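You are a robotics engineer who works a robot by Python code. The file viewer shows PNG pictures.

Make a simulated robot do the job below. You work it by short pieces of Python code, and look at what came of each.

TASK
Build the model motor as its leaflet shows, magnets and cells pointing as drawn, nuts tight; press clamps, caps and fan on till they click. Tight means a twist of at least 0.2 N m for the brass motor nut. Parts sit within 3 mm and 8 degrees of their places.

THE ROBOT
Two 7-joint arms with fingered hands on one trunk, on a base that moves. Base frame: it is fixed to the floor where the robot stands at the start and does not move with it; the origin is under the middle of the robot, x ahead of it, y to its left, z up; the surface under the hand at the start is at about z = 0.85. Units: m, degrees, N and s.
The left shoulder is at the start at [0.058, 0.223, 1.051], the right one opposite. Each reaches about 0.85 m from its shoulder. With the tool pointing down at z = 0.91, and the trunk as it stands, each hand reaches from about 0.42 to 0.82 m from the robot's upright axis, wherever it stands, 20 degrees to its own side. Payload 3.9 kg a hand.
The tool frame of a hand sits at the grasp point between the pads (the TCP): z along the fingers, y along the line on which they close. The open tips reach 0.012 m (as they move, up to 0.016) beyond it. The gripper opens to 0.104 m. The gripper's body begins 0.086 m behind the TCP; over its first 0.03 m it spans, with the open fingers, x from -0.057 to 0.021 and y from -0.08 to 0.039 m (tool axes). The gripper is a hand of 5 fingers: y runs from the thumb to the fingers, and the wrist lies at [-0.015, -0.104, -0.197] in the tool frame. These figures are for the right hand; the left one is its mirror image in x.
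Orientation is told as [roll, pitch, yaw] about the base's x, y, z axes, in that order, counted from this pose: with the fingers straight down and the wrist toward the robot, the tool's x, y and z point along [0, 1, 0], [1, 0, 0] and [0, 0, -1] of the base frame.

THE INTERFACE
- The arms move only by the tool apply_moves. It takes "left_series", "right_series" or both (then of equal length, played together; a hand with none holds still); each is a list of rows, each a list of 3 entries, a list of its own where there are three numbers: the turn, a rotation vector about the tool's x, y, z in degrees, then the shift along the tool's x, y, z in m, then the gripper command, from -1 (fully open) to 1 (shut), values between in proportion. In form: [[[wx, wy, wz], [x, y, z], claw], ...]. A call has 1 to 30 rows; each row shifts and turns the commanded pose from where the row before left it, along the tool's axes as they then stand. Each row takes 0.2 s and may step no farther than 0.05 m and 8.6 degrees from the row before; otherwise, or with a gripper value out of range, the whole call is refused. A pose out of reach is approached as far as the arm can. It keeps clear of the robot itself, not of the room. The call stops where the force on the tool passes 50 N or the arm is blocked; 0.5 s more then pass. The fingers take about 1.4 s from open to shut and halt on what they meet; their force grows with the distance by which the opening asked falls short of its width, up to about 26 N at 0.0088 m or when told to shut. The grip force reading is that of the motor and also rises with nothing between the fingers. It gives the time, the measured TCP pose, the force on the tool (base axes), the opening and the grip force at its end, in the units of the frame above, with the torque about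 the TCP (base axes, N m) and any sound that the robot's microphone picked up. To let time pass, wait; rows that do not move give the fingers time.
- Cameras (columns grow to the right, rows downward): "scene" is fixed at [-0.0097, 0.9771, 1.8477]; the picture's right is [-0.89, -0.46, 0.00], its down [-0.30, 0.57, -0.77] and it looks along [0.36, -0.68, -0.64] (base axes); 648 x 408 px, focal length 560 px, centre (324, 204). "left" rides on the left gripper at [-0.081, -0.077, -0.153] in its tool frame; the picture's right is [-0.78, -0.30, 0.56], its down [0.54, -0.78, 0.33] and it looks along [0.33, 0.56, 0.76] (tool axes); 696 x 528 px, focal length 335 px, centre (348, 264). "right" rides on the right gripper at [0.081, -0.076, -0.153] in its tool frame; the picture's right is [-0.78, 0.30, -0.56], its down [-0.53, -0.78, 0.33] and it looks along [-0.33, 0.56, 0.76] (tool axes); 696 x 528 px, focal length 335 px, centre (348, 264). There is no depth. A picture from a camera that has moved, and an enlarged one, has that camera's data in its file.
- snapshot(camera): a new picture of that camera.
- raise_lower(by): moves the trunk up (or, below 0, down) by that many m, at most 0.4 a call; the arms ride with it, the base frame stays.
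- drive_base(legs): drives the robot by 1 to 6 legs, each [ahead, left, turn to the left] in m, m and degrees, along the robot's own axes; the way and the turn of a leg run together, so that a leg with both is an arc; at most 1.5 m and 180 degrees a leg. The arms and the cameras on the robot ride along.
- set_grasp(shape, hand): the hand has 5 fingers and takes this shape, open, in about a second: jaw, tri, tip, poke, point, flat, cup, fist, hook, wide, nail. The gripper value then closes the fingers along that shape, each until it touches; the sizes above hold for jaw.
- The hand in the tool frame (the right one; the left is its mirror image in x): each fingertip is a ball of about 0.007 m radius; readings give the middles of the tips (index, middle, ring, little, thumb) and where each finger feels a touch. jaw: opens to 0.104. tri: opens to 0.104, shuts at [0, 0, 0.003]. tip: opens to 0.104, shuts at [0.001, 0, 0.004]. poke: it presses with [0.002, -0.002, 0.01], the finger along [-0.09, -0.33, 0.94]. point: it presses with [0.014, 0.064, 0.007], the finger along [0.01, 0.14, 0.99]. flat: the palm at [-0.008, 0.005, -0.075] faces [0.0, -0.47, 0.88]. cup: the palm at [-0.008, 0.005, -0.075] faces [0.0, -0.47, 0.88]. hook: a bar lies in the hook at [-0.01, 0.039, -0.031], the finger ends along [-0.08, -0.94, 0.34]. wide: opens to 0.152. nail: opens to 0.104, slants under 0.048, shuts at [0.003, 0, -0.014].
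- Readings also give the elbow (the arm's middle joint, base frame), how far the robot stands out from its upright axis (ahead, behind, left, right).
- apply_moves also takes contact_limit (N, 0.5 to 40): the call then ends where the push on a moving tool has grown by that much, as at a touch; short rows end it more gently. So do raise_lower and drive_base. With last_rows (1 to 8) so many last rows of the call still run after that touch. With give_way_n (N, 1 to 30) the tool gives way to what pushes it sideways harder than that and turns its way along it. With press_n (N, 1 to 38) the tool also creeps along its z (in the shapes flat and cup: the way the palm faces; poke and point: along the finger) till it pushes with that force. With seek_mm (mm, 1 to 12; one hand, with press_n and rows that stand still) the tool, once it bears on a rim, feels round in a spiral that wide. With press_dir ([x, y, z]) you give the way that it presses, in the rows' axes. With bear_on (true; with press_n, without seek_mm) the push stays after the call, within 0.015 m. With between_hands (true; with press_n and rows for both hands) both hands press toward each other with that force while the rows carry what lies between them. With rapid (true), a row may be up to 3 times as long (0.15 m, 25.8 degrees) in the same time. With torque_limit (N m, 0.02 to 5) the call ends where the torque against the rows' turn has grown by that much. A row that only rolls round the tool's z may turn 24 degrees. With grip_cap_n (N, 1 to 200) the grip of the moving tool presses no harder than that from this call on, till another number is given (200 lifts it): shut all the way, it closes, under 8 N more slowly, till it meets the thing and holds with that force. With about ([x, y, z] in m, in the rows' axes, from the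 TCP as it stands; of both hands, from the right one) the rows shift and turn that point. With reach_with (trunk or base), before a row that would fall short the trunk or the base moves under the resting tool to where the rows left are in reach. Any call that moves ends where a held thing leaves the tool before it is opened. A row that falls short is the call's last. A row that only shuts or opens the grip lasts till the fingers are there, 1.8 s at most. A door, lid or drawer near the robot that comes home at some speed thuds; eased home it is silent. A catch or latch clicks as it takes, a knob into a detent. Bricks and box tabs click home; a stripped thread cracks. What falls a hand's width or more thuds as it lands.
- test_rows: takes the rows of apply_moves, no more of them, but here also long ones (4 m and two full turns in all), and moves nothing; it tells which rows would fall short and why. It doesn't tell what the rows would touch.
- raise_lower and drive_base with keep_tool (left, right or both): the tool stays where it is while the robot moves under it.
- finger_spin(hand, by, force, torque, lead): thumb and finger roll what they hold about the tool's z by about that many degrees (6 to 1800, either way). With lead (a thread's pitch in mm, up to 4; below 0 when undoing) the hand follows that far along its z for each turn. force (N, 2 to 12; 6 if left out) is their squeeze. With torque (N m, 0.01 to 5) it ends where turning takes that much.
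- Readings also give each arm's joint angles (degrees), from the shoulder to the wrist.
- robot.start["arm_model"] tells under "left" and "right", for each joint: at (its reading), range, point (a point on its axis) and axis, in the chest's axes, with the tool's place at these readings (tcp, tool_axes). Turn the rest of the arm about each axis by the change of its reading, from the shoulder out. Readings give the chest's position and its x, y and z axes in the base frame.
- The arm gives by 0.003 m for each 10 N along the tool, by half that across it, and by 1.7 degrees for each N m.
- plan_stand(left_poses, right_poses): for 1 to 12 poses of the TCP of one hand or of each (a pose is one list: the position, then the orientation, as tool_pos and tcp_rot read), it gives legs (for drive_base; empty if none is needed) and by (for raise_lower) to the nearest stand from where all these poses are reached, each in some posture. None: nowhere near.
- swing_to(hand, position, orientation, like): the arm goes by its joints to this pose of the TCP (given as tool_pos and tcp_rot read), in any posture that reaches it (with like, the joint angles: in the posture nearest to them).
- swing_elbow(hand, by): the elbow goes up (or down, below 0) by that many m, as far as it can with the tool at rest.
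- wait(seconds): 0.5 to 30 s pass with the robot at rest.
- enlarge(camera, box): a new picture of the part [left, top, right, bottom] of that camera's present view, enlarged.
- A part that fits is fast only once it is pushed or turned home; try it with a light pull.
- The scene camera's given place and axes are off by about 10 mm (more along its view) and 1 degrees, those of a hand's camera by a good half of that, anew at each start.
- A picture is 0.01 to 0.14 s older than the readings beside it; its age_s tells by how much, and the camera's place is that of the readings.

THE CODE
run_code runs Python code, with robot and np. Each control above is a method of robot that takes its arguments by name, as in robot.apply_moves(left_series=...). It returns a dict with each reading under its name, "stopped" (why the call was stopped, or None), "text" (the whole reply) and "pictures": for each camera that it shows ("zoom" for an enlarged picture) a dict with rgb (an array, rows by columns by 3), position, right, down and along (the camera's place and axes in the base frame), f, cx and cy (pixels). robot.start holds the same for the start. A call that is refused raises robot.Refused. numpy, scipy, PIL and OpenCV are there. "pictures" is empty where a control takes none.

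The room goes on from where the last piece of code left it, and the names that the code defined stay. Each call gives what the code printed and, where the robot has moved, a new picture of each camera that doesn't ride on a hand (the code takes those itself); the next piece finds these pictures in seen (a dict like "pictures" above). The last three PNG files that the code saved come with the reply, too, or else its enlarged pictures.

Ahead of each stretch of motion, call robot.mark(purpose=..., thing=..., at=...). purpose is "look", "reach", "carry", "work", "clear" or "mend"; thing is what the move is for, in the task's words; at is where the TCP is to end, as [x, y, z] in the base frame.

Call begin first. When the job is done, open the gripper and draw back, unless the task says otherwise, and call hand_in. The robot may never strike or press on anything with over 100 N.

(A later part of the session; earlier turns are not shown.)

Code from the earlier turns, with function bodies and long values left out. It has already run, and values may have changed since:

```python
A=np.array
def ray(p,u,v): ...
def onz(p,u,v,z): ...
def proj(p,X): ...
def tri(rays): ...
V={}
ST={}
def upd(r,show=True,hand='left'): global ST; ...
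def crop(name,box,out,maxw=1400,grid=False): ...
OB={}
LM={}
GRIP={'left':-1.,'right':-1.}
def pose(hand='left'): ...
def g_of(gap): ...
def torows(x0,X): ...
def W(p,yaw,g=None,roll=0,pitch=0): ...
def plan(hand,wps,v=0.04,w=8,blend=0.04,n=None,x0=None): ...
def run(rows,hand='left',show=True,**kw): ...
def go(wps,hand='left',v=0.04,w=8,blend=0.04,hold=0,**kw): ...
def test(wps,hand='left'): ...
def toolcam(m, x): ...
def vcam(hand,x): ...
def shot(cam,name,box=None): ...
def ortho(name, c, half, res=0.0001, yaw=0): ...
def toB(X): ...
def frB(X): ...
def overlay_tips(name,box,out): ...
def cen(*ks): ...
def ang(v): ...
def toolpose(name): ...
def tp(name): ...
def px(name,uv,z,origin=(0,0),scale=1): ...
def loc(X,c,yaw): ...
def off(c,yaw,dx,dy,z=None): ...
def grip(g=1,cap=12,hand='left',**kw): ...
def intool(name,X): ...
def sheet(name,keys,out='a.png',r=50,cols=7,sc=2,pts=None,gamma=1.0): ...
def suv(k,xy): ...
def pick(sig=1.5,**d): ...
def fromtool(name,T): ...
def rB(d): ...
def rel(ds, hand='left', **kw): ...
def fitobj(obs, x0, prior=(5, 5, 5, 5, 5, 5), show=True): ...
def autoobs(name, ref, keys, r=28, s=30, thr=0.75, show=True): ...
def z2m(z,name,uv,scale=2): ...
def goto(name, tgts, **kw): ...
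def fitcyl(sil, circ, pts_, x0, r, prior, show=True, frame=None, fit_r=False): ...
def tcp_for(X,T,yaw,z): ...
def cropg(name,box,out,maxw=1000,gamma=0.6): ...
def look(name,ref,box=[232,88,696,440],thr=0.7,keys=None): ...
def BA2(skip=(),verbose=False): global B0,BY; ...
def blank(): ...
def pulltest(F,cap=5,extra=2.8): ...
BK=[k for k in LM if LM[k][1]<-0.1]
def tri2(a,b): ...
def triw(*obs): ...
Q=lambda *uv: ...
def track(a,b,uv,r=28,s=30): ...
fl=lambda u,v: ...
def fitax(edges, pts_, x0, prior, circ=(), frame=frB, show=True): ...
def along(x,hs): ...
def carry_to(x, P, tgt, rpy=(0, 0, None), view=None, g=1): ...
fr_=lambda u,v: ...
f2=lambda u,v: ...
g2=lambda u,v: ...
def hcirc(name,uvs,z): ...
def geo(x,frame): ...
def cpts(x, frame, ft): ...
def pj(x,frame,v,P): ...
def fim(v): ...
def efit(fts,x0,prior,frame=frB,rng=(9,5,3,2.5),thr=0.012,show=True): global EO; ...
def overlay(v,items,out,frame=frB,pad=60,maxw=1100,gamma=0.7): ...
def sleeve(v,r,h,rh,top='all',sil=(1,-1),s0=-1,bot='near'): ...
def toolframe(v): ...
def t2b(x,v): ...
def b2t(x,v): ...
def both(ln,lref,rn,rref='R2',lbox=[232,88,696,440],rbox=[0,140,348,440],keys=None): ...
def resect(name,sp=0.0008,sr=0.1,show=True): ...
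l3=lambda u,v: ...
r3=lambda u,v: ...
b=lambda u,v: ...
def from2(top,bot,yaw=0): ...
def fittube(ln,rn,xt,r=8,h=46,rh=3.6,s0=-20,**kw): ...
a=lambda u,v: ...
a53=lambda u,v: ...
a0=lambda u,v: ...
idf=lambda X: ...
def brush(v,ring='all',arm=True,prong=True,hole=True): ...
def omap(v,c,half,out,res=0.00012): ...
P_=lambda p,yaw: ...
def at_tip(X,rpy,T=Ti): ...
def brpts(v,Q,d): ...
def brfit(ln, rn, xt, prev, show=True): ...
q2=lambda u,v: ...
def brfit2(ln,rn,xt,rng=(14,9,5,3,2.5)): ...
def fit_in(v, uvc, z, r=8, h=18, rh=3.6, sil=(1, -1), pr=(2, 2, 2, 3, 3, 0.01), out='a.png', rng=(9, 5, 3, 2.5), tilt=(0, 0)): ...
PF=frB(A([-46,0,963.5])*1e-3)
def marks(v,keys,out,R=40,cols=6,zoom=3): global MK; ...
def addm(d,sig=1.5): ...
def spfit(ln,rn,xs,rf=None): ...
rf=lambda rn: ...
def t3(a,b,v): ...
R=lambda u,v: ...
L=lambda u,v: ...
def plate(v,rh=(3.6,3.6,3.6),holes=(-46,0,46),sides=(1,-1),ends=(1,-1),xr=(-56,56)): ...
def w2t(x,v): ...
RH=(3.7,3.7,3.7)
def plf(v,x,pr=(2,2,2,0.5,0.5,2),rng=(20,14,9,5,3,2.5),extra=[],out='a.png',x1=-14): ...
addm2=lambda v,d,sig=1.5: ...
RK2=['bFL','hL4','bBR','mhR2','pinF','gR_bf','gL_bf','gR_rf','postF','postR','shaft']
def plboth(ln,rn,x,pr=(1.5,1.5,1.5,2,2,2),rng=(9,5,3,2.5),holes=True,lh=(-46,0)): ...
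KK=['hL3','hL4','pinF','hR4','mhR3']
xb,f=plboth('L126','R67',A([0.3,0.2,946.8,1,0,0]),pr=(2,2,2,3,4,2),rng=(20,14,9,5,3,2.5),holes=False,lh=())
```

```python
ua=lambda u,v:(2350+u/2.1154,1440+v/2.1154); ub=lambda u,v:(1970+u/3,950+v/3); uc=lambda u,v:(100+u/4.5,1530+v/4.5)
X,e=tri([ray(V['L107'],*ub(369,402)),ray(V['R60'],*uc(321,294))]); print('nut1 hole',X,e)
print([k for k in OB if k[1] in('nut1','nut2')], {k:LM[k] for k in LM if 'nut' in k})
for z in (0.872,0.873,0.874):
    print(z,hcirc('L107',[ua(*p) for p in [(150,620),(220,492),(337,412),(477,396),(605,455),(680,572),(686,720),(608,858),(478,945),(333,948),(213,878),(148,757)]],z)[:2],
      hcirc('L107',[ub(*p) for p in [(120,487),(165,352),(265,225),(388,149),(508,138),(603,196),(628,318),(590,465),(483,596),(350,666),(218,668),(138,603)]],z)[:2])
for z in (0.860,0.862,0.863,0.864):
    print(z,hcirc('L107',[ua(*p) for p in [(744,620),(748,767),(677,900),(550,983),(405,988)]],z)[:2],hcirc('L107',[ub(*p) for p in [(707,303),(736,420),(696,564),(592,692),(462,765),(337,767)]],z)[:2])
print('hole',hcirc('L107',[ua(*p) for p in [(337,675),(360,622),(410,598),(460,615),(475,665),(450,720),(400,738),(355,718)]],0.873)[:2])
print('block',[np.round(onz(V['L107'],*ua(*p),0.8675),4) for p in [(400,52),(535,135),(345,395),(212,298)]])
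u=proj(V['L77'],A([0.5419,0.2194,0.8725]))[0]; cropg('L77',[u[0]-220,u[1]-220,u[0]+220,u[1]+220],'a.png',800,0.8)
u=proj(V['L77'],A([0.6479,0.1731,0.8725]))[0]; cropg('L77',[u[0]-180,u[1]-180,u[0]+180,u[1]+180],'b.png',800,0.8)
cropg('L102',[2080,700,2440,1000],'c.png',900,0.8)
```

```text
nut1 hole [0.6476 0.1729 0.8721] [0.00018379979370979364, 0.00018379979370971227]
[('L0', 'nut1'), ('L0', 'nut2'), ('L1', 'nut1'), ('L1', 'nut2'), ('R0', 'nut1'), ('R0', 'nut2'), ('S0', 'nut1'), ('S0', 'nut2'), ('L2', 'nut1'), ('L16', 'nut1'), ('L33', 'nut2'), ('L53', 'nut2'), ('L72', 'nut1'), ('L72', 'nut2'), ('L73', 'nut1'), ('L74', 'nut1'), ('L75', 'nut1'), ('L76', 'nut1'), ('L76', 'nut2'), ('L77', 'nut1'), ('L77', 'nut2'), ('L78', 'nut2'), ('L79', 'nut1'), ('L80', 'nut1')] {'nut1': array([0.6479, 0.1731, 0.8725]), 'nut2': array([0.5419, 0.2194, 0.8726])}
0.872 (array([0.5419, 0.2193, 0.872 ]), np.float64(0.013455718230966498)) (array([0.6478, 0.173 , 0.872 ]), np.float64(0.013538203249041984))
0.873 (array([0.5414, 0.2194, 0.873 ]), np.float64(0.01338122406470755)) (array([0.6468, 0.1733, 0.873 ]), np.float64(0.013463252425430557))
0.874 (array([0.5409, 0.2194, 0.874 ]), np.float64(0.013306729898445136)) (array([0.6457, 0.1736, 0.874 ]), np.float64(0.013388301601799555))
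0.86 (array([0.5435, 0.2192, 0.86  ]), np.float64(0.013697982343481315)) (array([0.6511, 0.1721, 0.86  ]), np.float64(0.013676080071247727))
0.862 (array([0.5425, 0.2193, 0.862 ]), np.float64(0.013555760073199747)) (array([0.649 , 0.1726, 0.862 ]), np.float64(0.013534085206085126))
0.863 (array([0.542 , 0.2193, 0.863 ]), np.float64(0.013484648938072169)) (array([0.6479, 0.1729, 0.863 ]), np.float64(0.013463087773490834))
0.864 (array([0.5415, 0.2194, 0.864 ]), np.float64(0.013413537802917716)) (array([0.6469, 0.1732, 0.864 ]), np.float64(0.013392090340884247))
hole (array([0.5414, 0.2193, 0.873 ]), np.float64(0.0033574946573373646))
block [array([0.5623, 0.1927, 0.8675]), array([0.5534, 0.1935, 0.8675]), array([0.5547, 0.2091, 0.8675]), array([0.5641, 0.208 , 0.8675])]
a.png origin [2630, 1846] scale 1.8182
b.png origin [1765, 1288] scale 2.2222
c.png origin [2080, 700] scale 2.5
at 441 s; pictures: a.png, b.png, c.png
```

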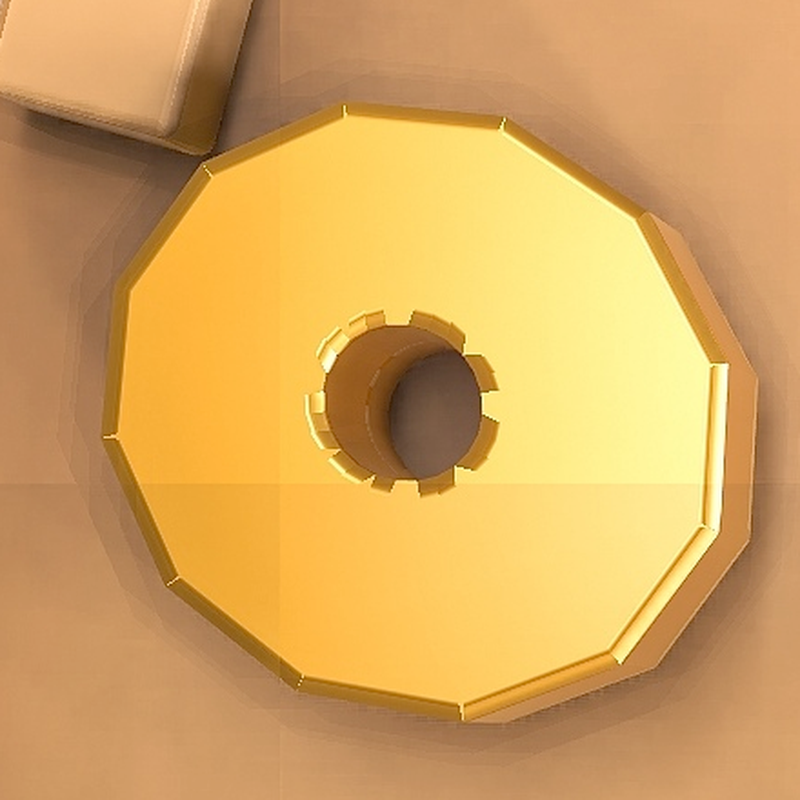

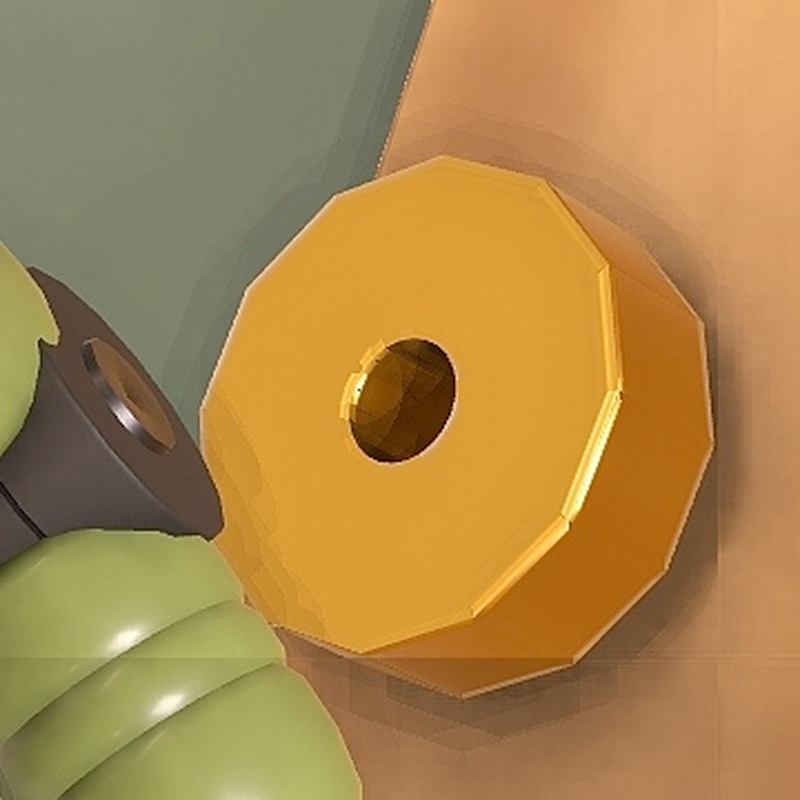

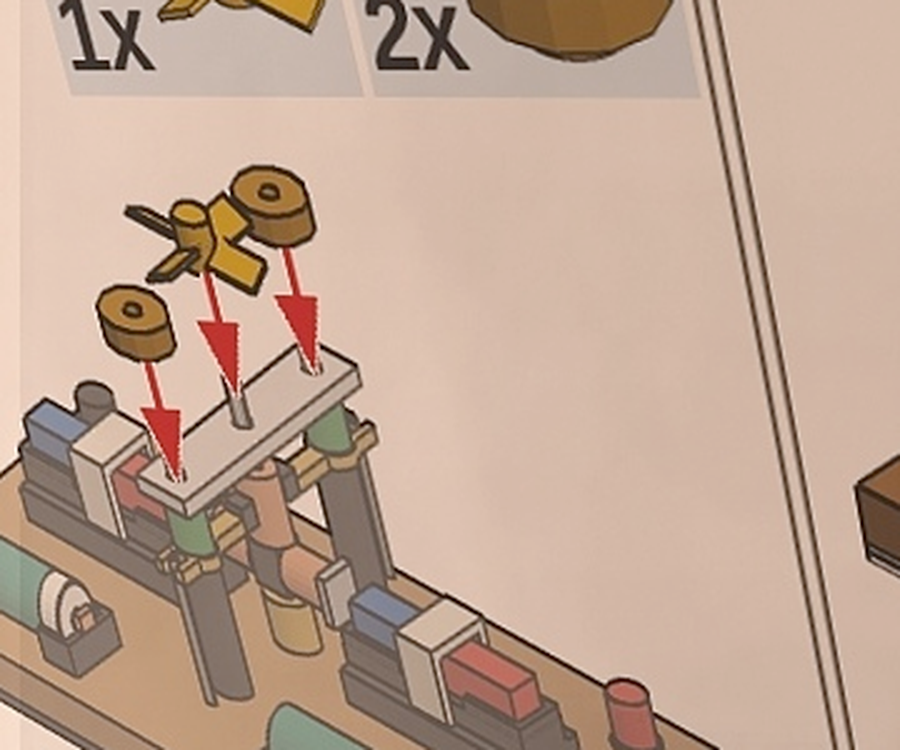

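```python
def vang(pts,c):
    P=A([onz(V['L107'],*p,0.872) for p in pts])[:,:2]-c; a=np.degrees(np.arctan2(P[:,1],P[:,0])); return np.degrees(np.angle(np.exp(12j*np.radians(a)).mean()))/12
N2=A([0.5419,0.2193,0.8723]); N1=A([0.6478,0.173,0.8723])
a2=vang([ua(*p) for p in [(150,620),(220,492),(337,412),(477,396),(605,455),(680,572),(686,720),(608,858),(478,945),(333,948),(213,878),(148,757)]],N2[:2])
a1=vang([ub(*p) for p in [(120,487),(165,352),(265,225),(388,149),(508,138),(603,196),(628,318),(590,465),(483,596),(350,666),(218,668),(138,603)]],N1[:2])
print('vertex angles',a2,a1)
y2=min([a2+15+30*k for k in range(-3,4)],key=lambda a:abs(a-30)); y1=min([a1+15+30*k for k in range(-3,4)],key=lambda a:abs(a-10)); print(y2,y1)
p=pose()
robot.mark(purpose='clear',thing='bridge plate',at=[float(p[0]),float(p[1]),0.985])
grip(g_of(0.033),6)
go([W(p[:3]+[0,-0.0005,0.025],p[5],g_of(0.034),p[3],p[4]),W(p[:3]+[0,0.002,0.055],-95,g_of(0.040),-5,2)],v=0.015,blend=0.01,contact_limit=4)
h=tcp_for(N2,[-0.001,0,0],y2,0.90)
robot.mark(purpose='reach',thing='brass motor nut',at=[float(h[0]),float(h[1]),0.872])
upd(robot.set_grasp(shape='tip',hand='left')); GRIP['left']=-1
shot('left','L127',[232,88,696,440]); shot('right','R68',[0,140,348,440])
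go([W([0.528,-0.22,1.0],-72,g_of(0.085)),W([0.54,0.14,0.96],y2-15,g_of(0.044)),W(h+[0,0,0.02],y2,g_of(0.04)),W(h,y2,g_of(0.04))],v=0.04,blend=0.03)
LE=pose()[:3]-h; print(h,LE,ST['left_fingertips'])
shot('left','L128',[232,88,696,440]); crop('L128',[1500,700,4176,2640],'a.png',1400); crop('L127',[1500,700,4176,2640],'b.png',1400); crop('R68',[300,1150,1400,2250],'c.png',1000)
```

```text
vertex angles -11.724150188609672 4.3054615273913415
33.27584981139033 19.30546152739134
t=442.7 stop=None pos=[0.5263, -0.3356, 0.9392] rot=[-10.7, 3.4, -97.9] F=[0.2, -0.8, 0.0] T=[0.04, 0.0, 0.0] gap=0.033 grip=0.1 q=[106.6, 5.2, -88.9, 47.9, 125.6, -80.1, -45.3]
   > left joints allow a turn about the tool's z of: [20.0, -130.0]
t=445.3 stop=None pos=[0.5286, -0.3356, 0.9913] rot=[-4.7, 2.1, -95.2] F=[-0.4, 0.5, 0.3] T=[0.0, 0.01, 0.05] gap=0.0404 grip=0.0 q=[111.5, 8.7, -86.4, 54.7, 123.0, -77.4, -39.9]
   > left joints allow a turn about the tool's z of: [30.0, -130.0]
t=446.2 stop=None pos=[0.5288, -0.3348, 0.9925] rot=[-4.8, 2.1, -95.2] F=[0.3, -0.2, 0.2] T=[0.04, 0.0, 0.02] gap=0.0946 grip=0.1 q=[111.5, 8.7, -86.3, 54.7, 123.0, -77.6, -39.9]
t=451.4 stop=None pos=[0.539, 0.2198, 0.8953] rot=[-0.1, -0.1, 33.4] F=[-0.5, -0.4, 0.7] T=[0.01, 0.01, 0.01] gap=0.0378 grip=0.0 q=[125.9, 79.0, -114.2, 102.2, 61.8, -74.6, 66.8]
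   > left joints allow a turn about the tool's z of: [150.0, -130.0]
[0.5414 0.2201 0.9   ] [-0.0024 -0.0003 -0.0047] [[0.0003, 0.0272, 0.0043], [0.0088, -0.0054, -0.0469], [0.0252, -0.007, -0.0548], [0.0358, -0.0083, -0.0614], [-0.0001, -0.0281, 0.0028]]
a.png origin [1500, 700] scale 0.5232
b.png origin [1500, 700] scale 0.5232
c.png origin [300, 1150] scale 0.9091
at 451 s; pictures: scene, a.png, b.png, c.png
```

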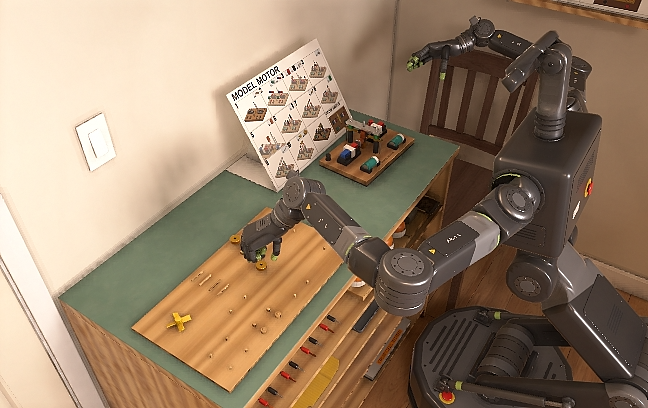

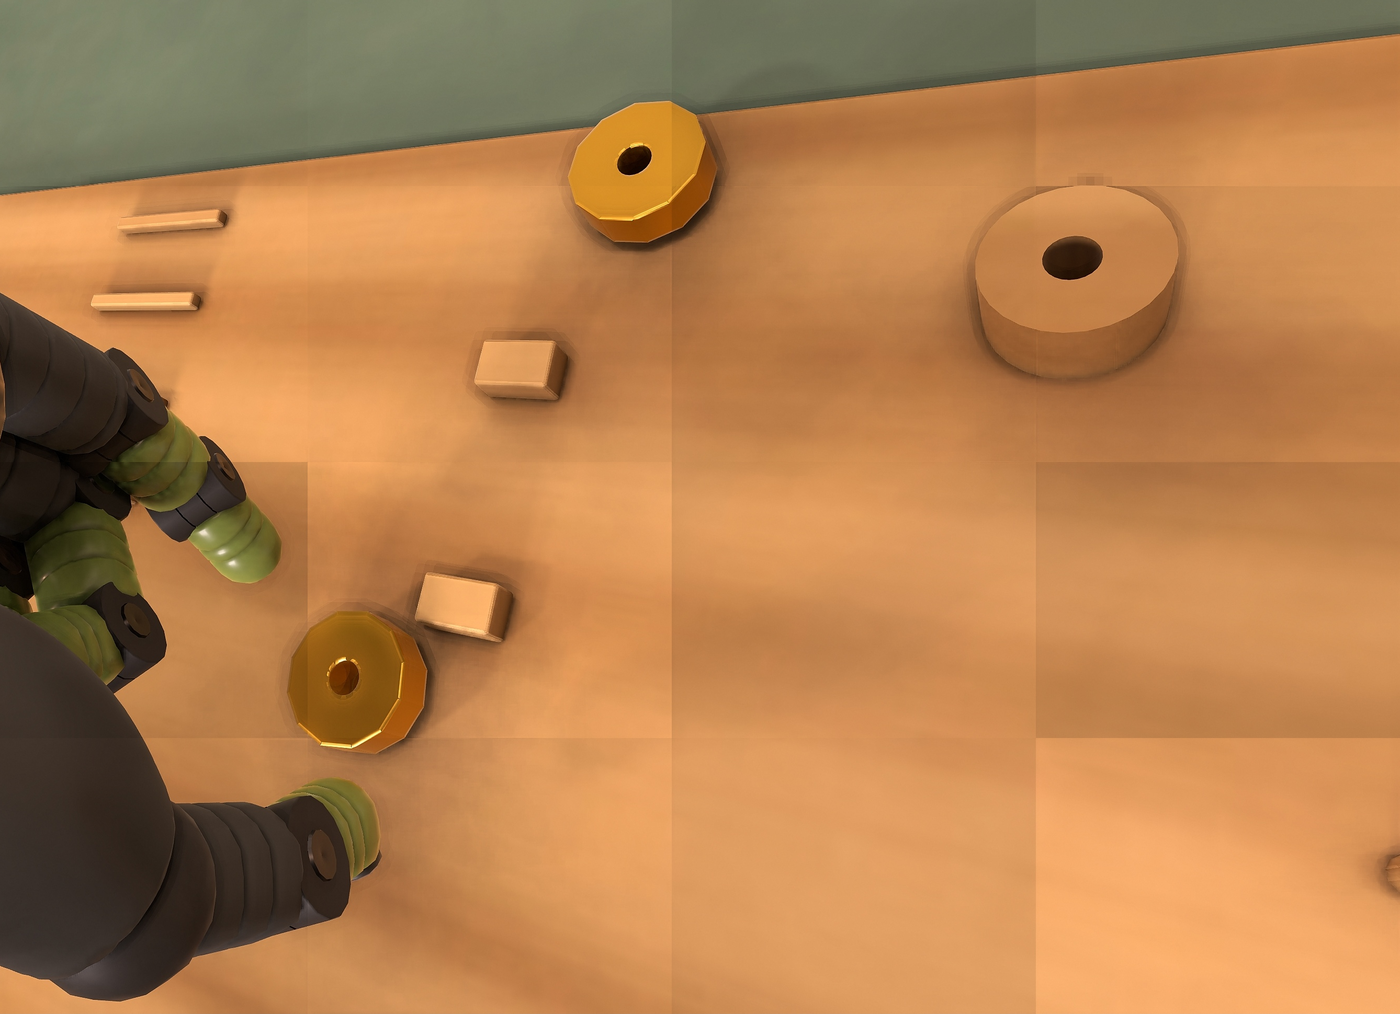

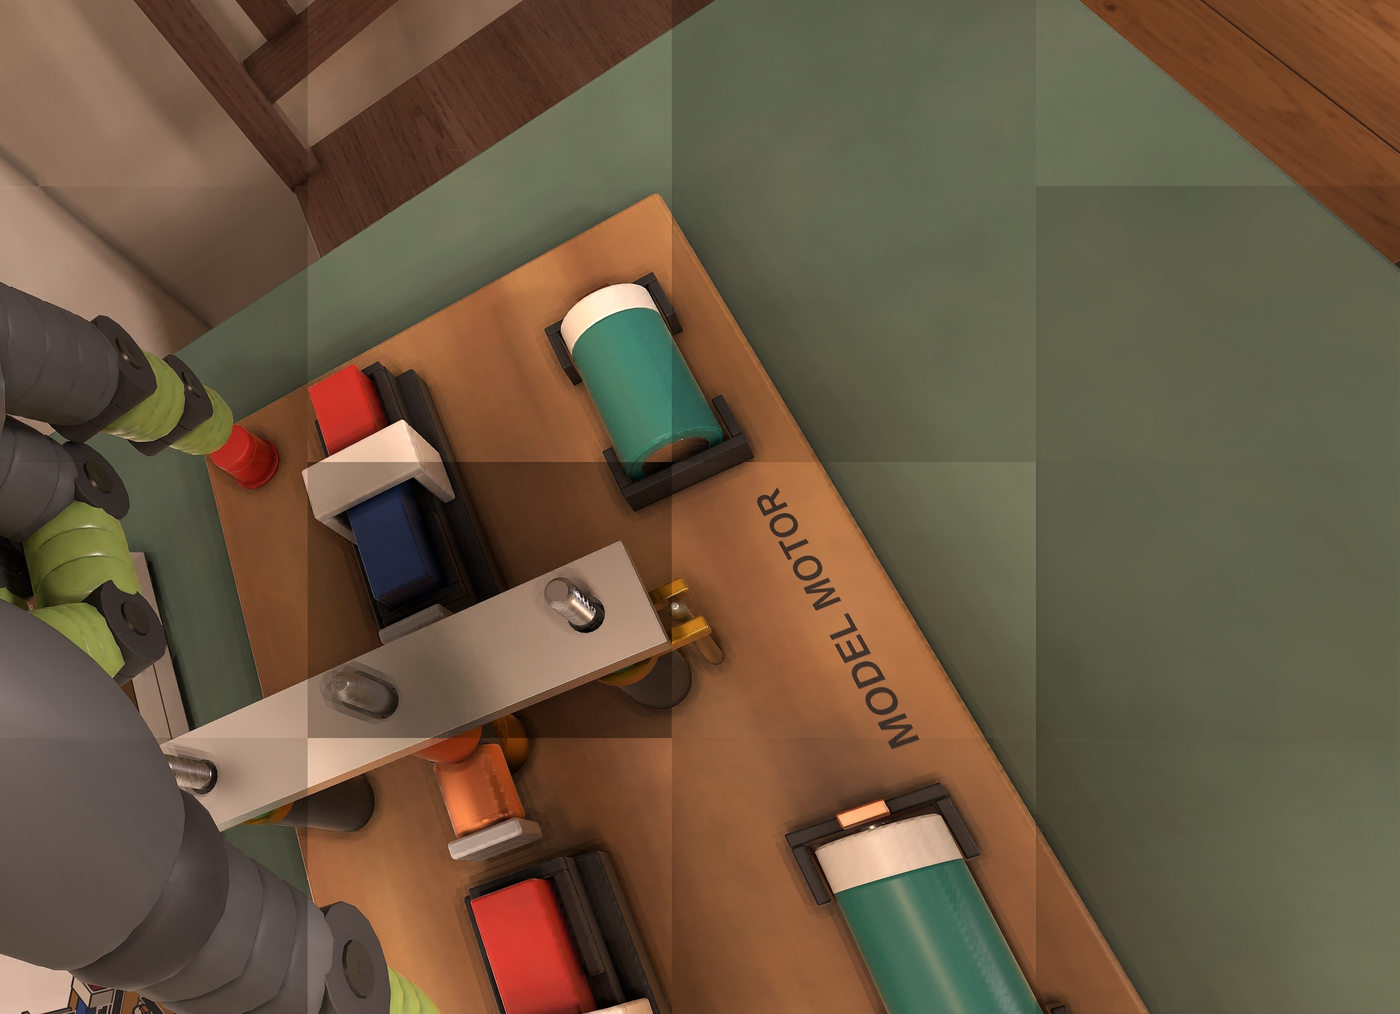

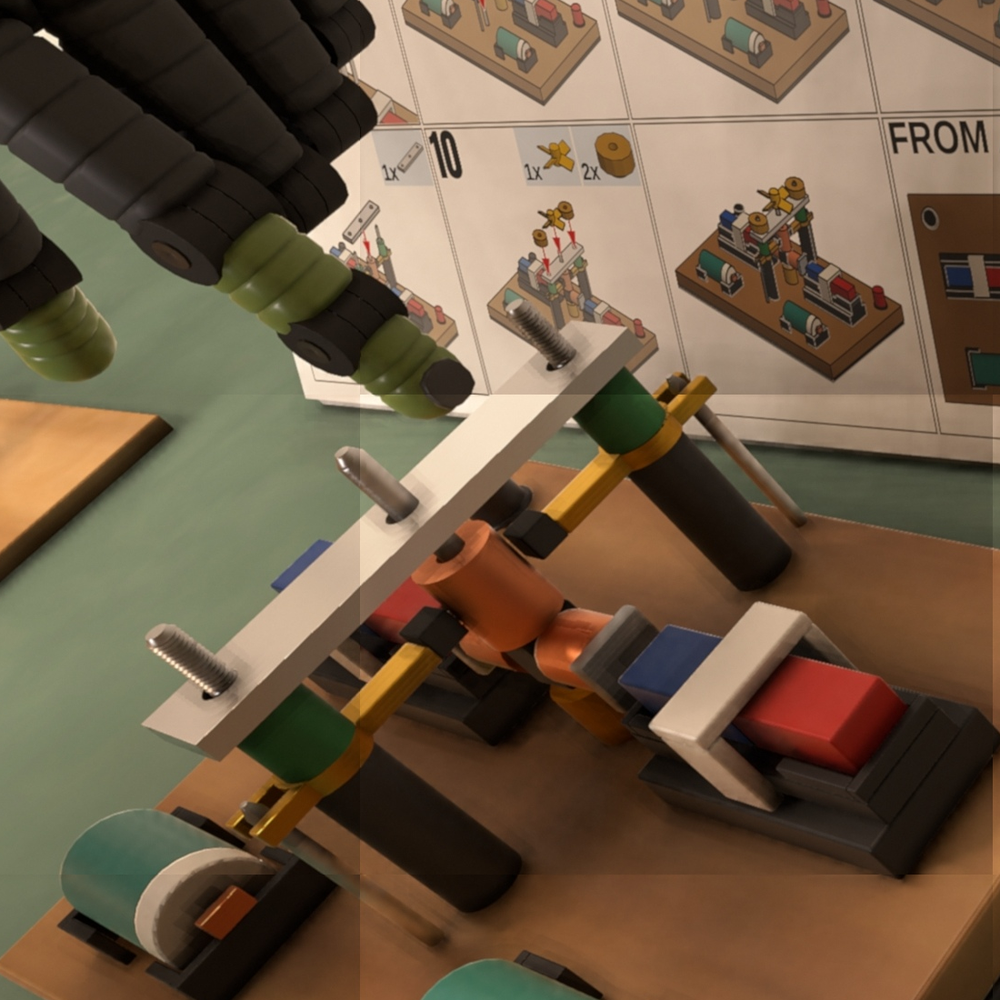

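```python
def nut(v,x,frame,hole=True,skip=(),neartop=False):
    c,R=geo(x,frame); cam=(A(V[v]['position'])-c)@R*1e3; f=[('c',v,0,3.35,'all')] if hole else []
    for k in range(12):
        if k in skip: continue
        a=np.radians(30*k); n=A([np.cos(a),np.sin(a)]); t=A([-n[1],n[0]]); near=n@cam[:2]>13
        for r,z in ([(12.9,-9.2)]+([(12.8,-0.35)] if neartop else []) if near else [(12.85,-0.3)]):
            f.append(('l',v,tuple(r*n-2.8*t)+(z,),tuple(r*n+2.8*t)+(z,)))
    return f
def nutfit(v,x,pr=(2,2,2,0.3,0.3,4),rng=(20,14,9,5,3,2.5),out='a.png',**kw):
    fr=toolframe(v); f=nut(v,A(x,float),fr,**kw); x=efit(f,x,pr,frame=fr,rng=rng)
    if out: overlay(v,[(x,f)],out,frame=fr,maxw=900,pad=150)
    return x
xn=nutfit('L128',w2t(np.r_[N2*1e3,0,0,y2],'L128'))
```

```text
efit [  1.8   -2.94 -21.48   0.33  -0.18   0.09] sd [0.11 0.11 0.24 0.26 0.26 0.65] [(32, 0.9), (12, 0.1), (10, 0.1), (10, 0.1), (13, 0.4), (7, 0.4), (12, 0.1), (14, 0.1), (14, 0.0), (14, 0.1), (14, 0.1), (10, 0.1), (12, 0.1)]
a.png origin [1899, 1719] scale 1.5707
at 451 s; pictures: a.png
```

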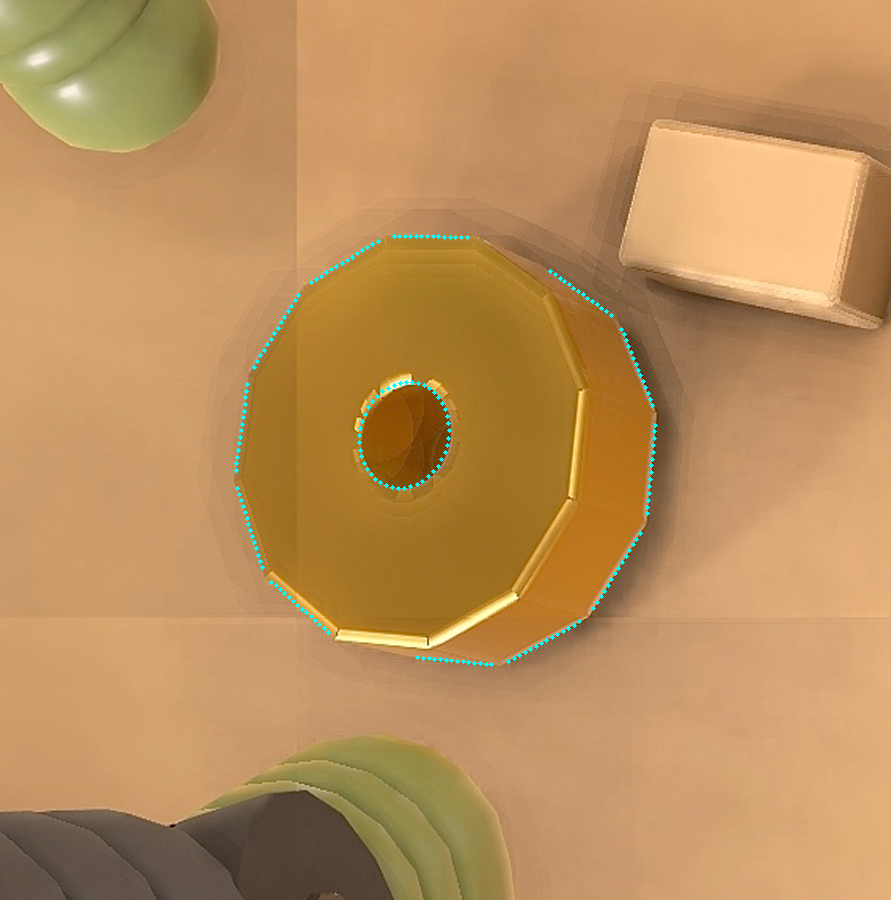

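```python
p=pose(); q=off(p[:3],p[5],(xn[0]+0.4)*1e-3,xn[1]*1e-3,p[2]+xn[2]*1e-3)+A([0.4,0.4,0.15])*LE
go([W(q,p[5],g_of(0.037))],v=0.009,contact_limit=3); print(q)
shot('left','L129',[232,176,580,440])
xn=nutfit('L129',[-0.4,0,0,0,0,0],rng=(30,20,14,9,5,3,2.5)); print(ST['left_fingertips'])
```

```text
t=452.8 stop=None pos=[0.5435, 0.2174, 0.8757] rot=[-0.1, -0.1, 33.4] F=[0.0, 0.6, 0.3] T=[0.0, -0.01, 0.03] gap=0.0367 grip=0.0 q=[122.6, 78.3, -115.5, 101.8, 60.0, -71.2, 69.1]
   > left joints allow a turn about the tool's z of: [150.0, -130.0]
[0.5415 0.2184 0.8731]
efit [ 0.17 -0.5  -1.35  0.09 -0.03  0.21] sd [0.11 0.13 0.25 0.26 0.26 0.7 ] [(30, 1.0), (9, 0.4), (6, 0.6), (7, 0.1), (6, 0.6), (9, 0.2), (11, 0.1), (14, 0.1), (12, 0.1), (13, 0.1), (14, 0.0), (13, 0.1), (1, 0.4)]
a.png origin [1764, 1699] scale 1.5152
[[-0.0016, 0.0262, 0.0044], [0.0088, -0.0054, -0.0469], [0.0252, -0.007, -0.0548], [0.0358, -0.0083, -0.0614], [-0.0005, -0.0269, 0.0034]]
at 453 s; pictures: scene, a.png
```

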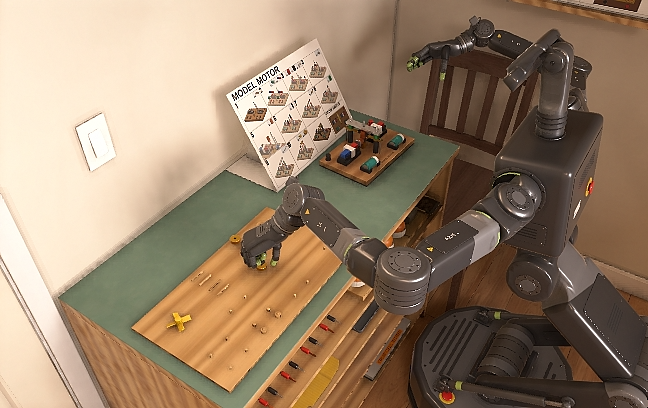

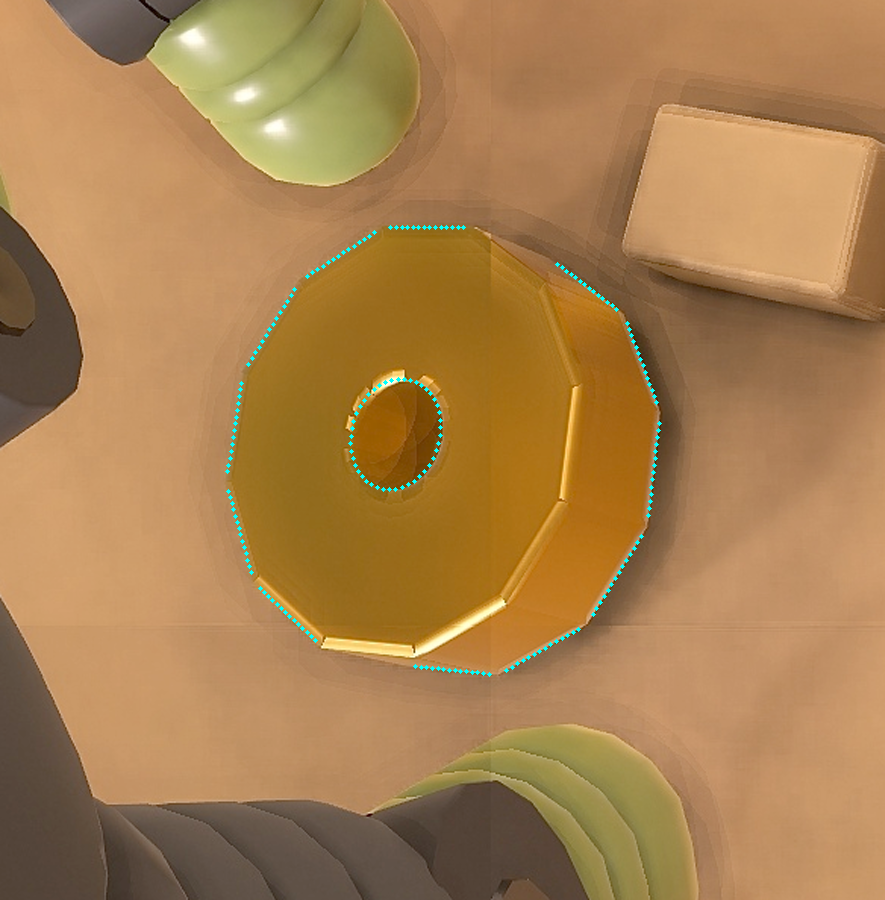

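```python
p=pose(); go([W(p[:3]-[0,0,0.0018],p[5],g_of(0.037))],v=0.002,contact_limit=2.5)
grip(1,8); print(ST['left_fingertips'])
shot('left','L130',[232,176,580,440])
xn=nutfit('L130',[0,-0.5,0.3,0,0,0],pr=(2,2,2,2,2,4),skip=(0,6,5,7))
```

```text
t=453.6 stop=None pos=[0.5416, 0.2168, 0.8736] rot=[-0.1, -0.1, 33.4] F=[-0.2, 0.4, 0.2] T=[0.0, 0.01, -0.01] gap=0.0367 grip=0.2 q=[122.5, 78.4, -115.5, 101.9, 59.8, -71.2, 69.3]
   > left joints allow a turn about the tool's z of: [150.0, -130.0]
t=454.7 stop=None pos=[0.5431, 0.2181, 0.8735] rot=[-0.1, 0.0, 33.4] F=[0.1, 0.5, 0.3] T=[-0.02, 0.03, 0.02] gap=0.022 grip=7.3 q=[122.5, 78.3, -115.5, 101.8, 59.9, -71.1, 69.2]
   > left_touch: [[0.0015, 0.0132, 0.0042], -, -, -, [0.0016, -0.0132, 0.0022]]
   > left joints allow a turn about the tool's z of: [150.0, -130.0]
[[0.0002, 0.0168, 0.004], [0.0087, -0.0042, -0.0505], [0.0256, -0.0068, -0.0585], [0.036, -0.0079, -0.0644], [0.0001, -0.0177, 0.0032]]
efit [-0.6   1.52 -0.88 -0.59 -1.31 -0.64] sd [0.19 0.2  0.38 0.48 0.68 1.12] [(31, 0.2), (9, 0.7), (6, 0.2), (13, 0.2), (5, 2.0), (14, 0.1), (14, 0.1), (9, 0.8), (6, 1.4)]
a.png origin [1747, 1714] scale 1.5411
at 455 s; pictures: scene, a.png
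```

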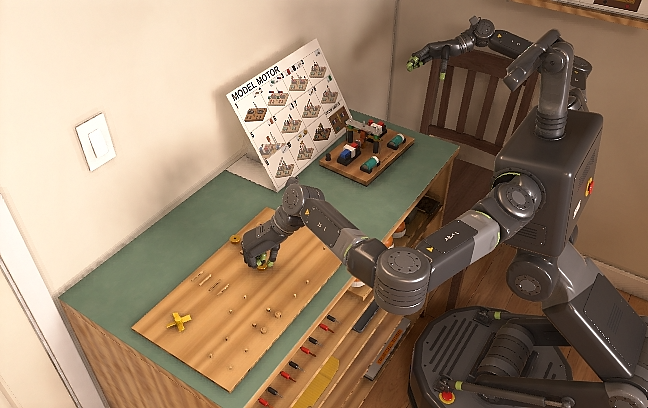

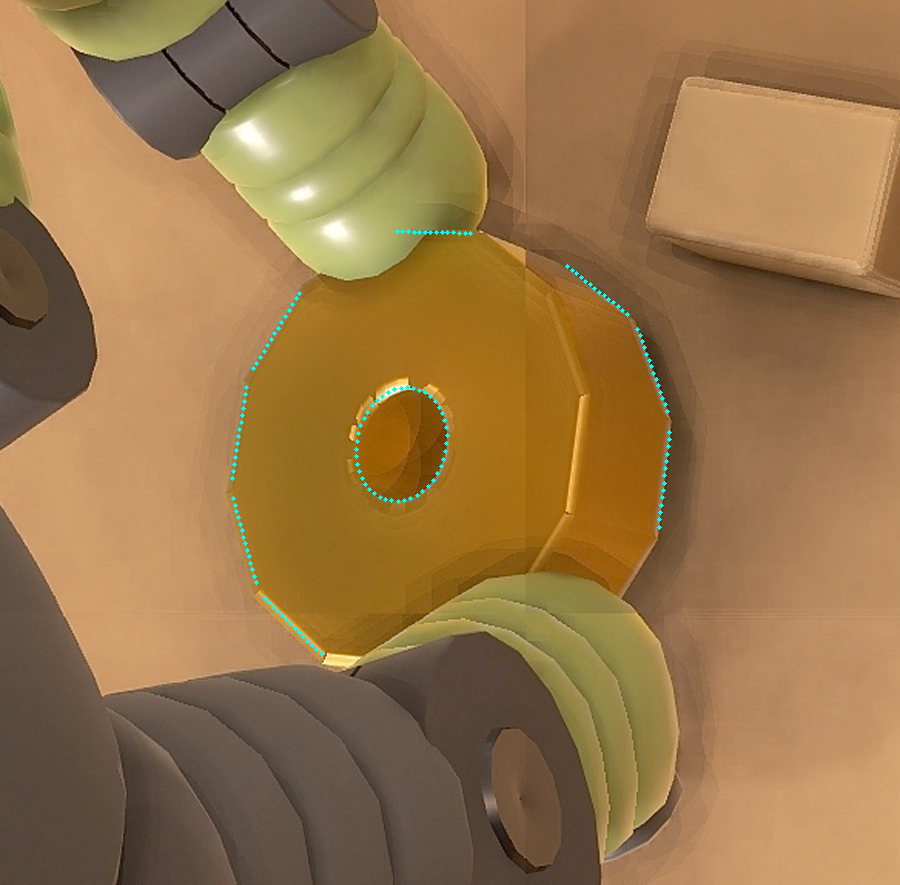

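```python
p=pose(); T=A([xn[1],xn[0],0])*1e-3; YF=10
tg=tcp_for(PF,T,YF,0.9635+0.011+0.013+0.0005)
robot.mark(purpose='carry',thing='brass motor nut',at=[float(a) for a in tcp_for(PF,T,YF,0.975)])
wps=[W(p[:3]+[0,0,0.035],p[5],1),W([0.53,0.13,0.97],29,1),W([0.49,-0.22,1.008],13,1),W(tg+[0,0,0.008],YF,1),W(tg,YF,1)]
go(wps,v=0.035,blend=0.03,grip_cap_n=8)
LE=pose()[:3]-tg; print(tg,LE, ST['left_fingertips'])
shot('left','L131',[232,88,696,440]); autoobs('L131','L102',BK,r=40,s=70,thr=0.7); resect('L131')
shot('right','R69',[0,140,348,440]); autoobs('R69','R60',RK2[:8],r=40,s=45,thr=0.7,show=False); resect('R69')
crop('L131',[1500,700,4176,2640],'a.png',1400); marks('L131',BK+['shaft'],'b.png'); crop('R69',[100,1400,1000,2300],'c.png',1100)
```

```text
t=459.9 stop=None pos=[0.4801, -0.3319, 0.9892] rot=[0.2, 0.5, 10.1] F=[-0.3, 0.3, -0.8] T=[-0.01, 0.0, 0.0] gap=0.0199 grip=8.2 q=[127.0, 4.6, -97.4, 88.9, 81.4, -91.7, 99.2]
   > left_touch: [[0.0025, 0.0129, 0.0042], -, -, -, [0.0018, -0.0134, 0.0033]]
   > left joints allow a turn about the tool's z of: [170.0, -60.0]
[ 0.482  -0.3309  0.988 ] [-0.0019 -0.001   0.0012] [[0.0002, 0.0168, 0.004], [0.0087, -0.0031, -0.0589], [0.0261, -0.0053, -0.0648], [0.0372, -0.0047, -0.0713], [0.0001, -0.0177, 0.0032]]
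ncc {'bBL': 0.42, 'mhL4': 0.54, 'pinF': 0.62, 'pinR': 0.34, 'postR': 0.4, 'hR1': 0.66, 'mhR1': 0.58, 'mhR3': 0.51, 'mhR4': 0.72, 'gL_bf': 0.51, 'gR_bf': 0.64, 'gR_rf': 0.71, 'gR_rn': 0.69}
L131 dv [-1.54 -0.23  0.74] [ 0.    0.06 -0.  ] {'mhR4': 1.7, 'gR_rf': 1.3}
R69 dv [-0.34  0.01 -0.94] [-0.11  0.07 -0.02] {'bFL': 0.5, 'hL4': 1.0, 'bBR': 0.3, 'mhR2': 0.8, 'pinF': 1.2, 'gR_bf': 0.7, 'gR_rf': 1.7}
a.png origin [1500, 700] scale 0.5232
c.png origin [100, 1400] scale 1.2222
at 460 s; pictures: scene, a.png, b.png, c.png
```

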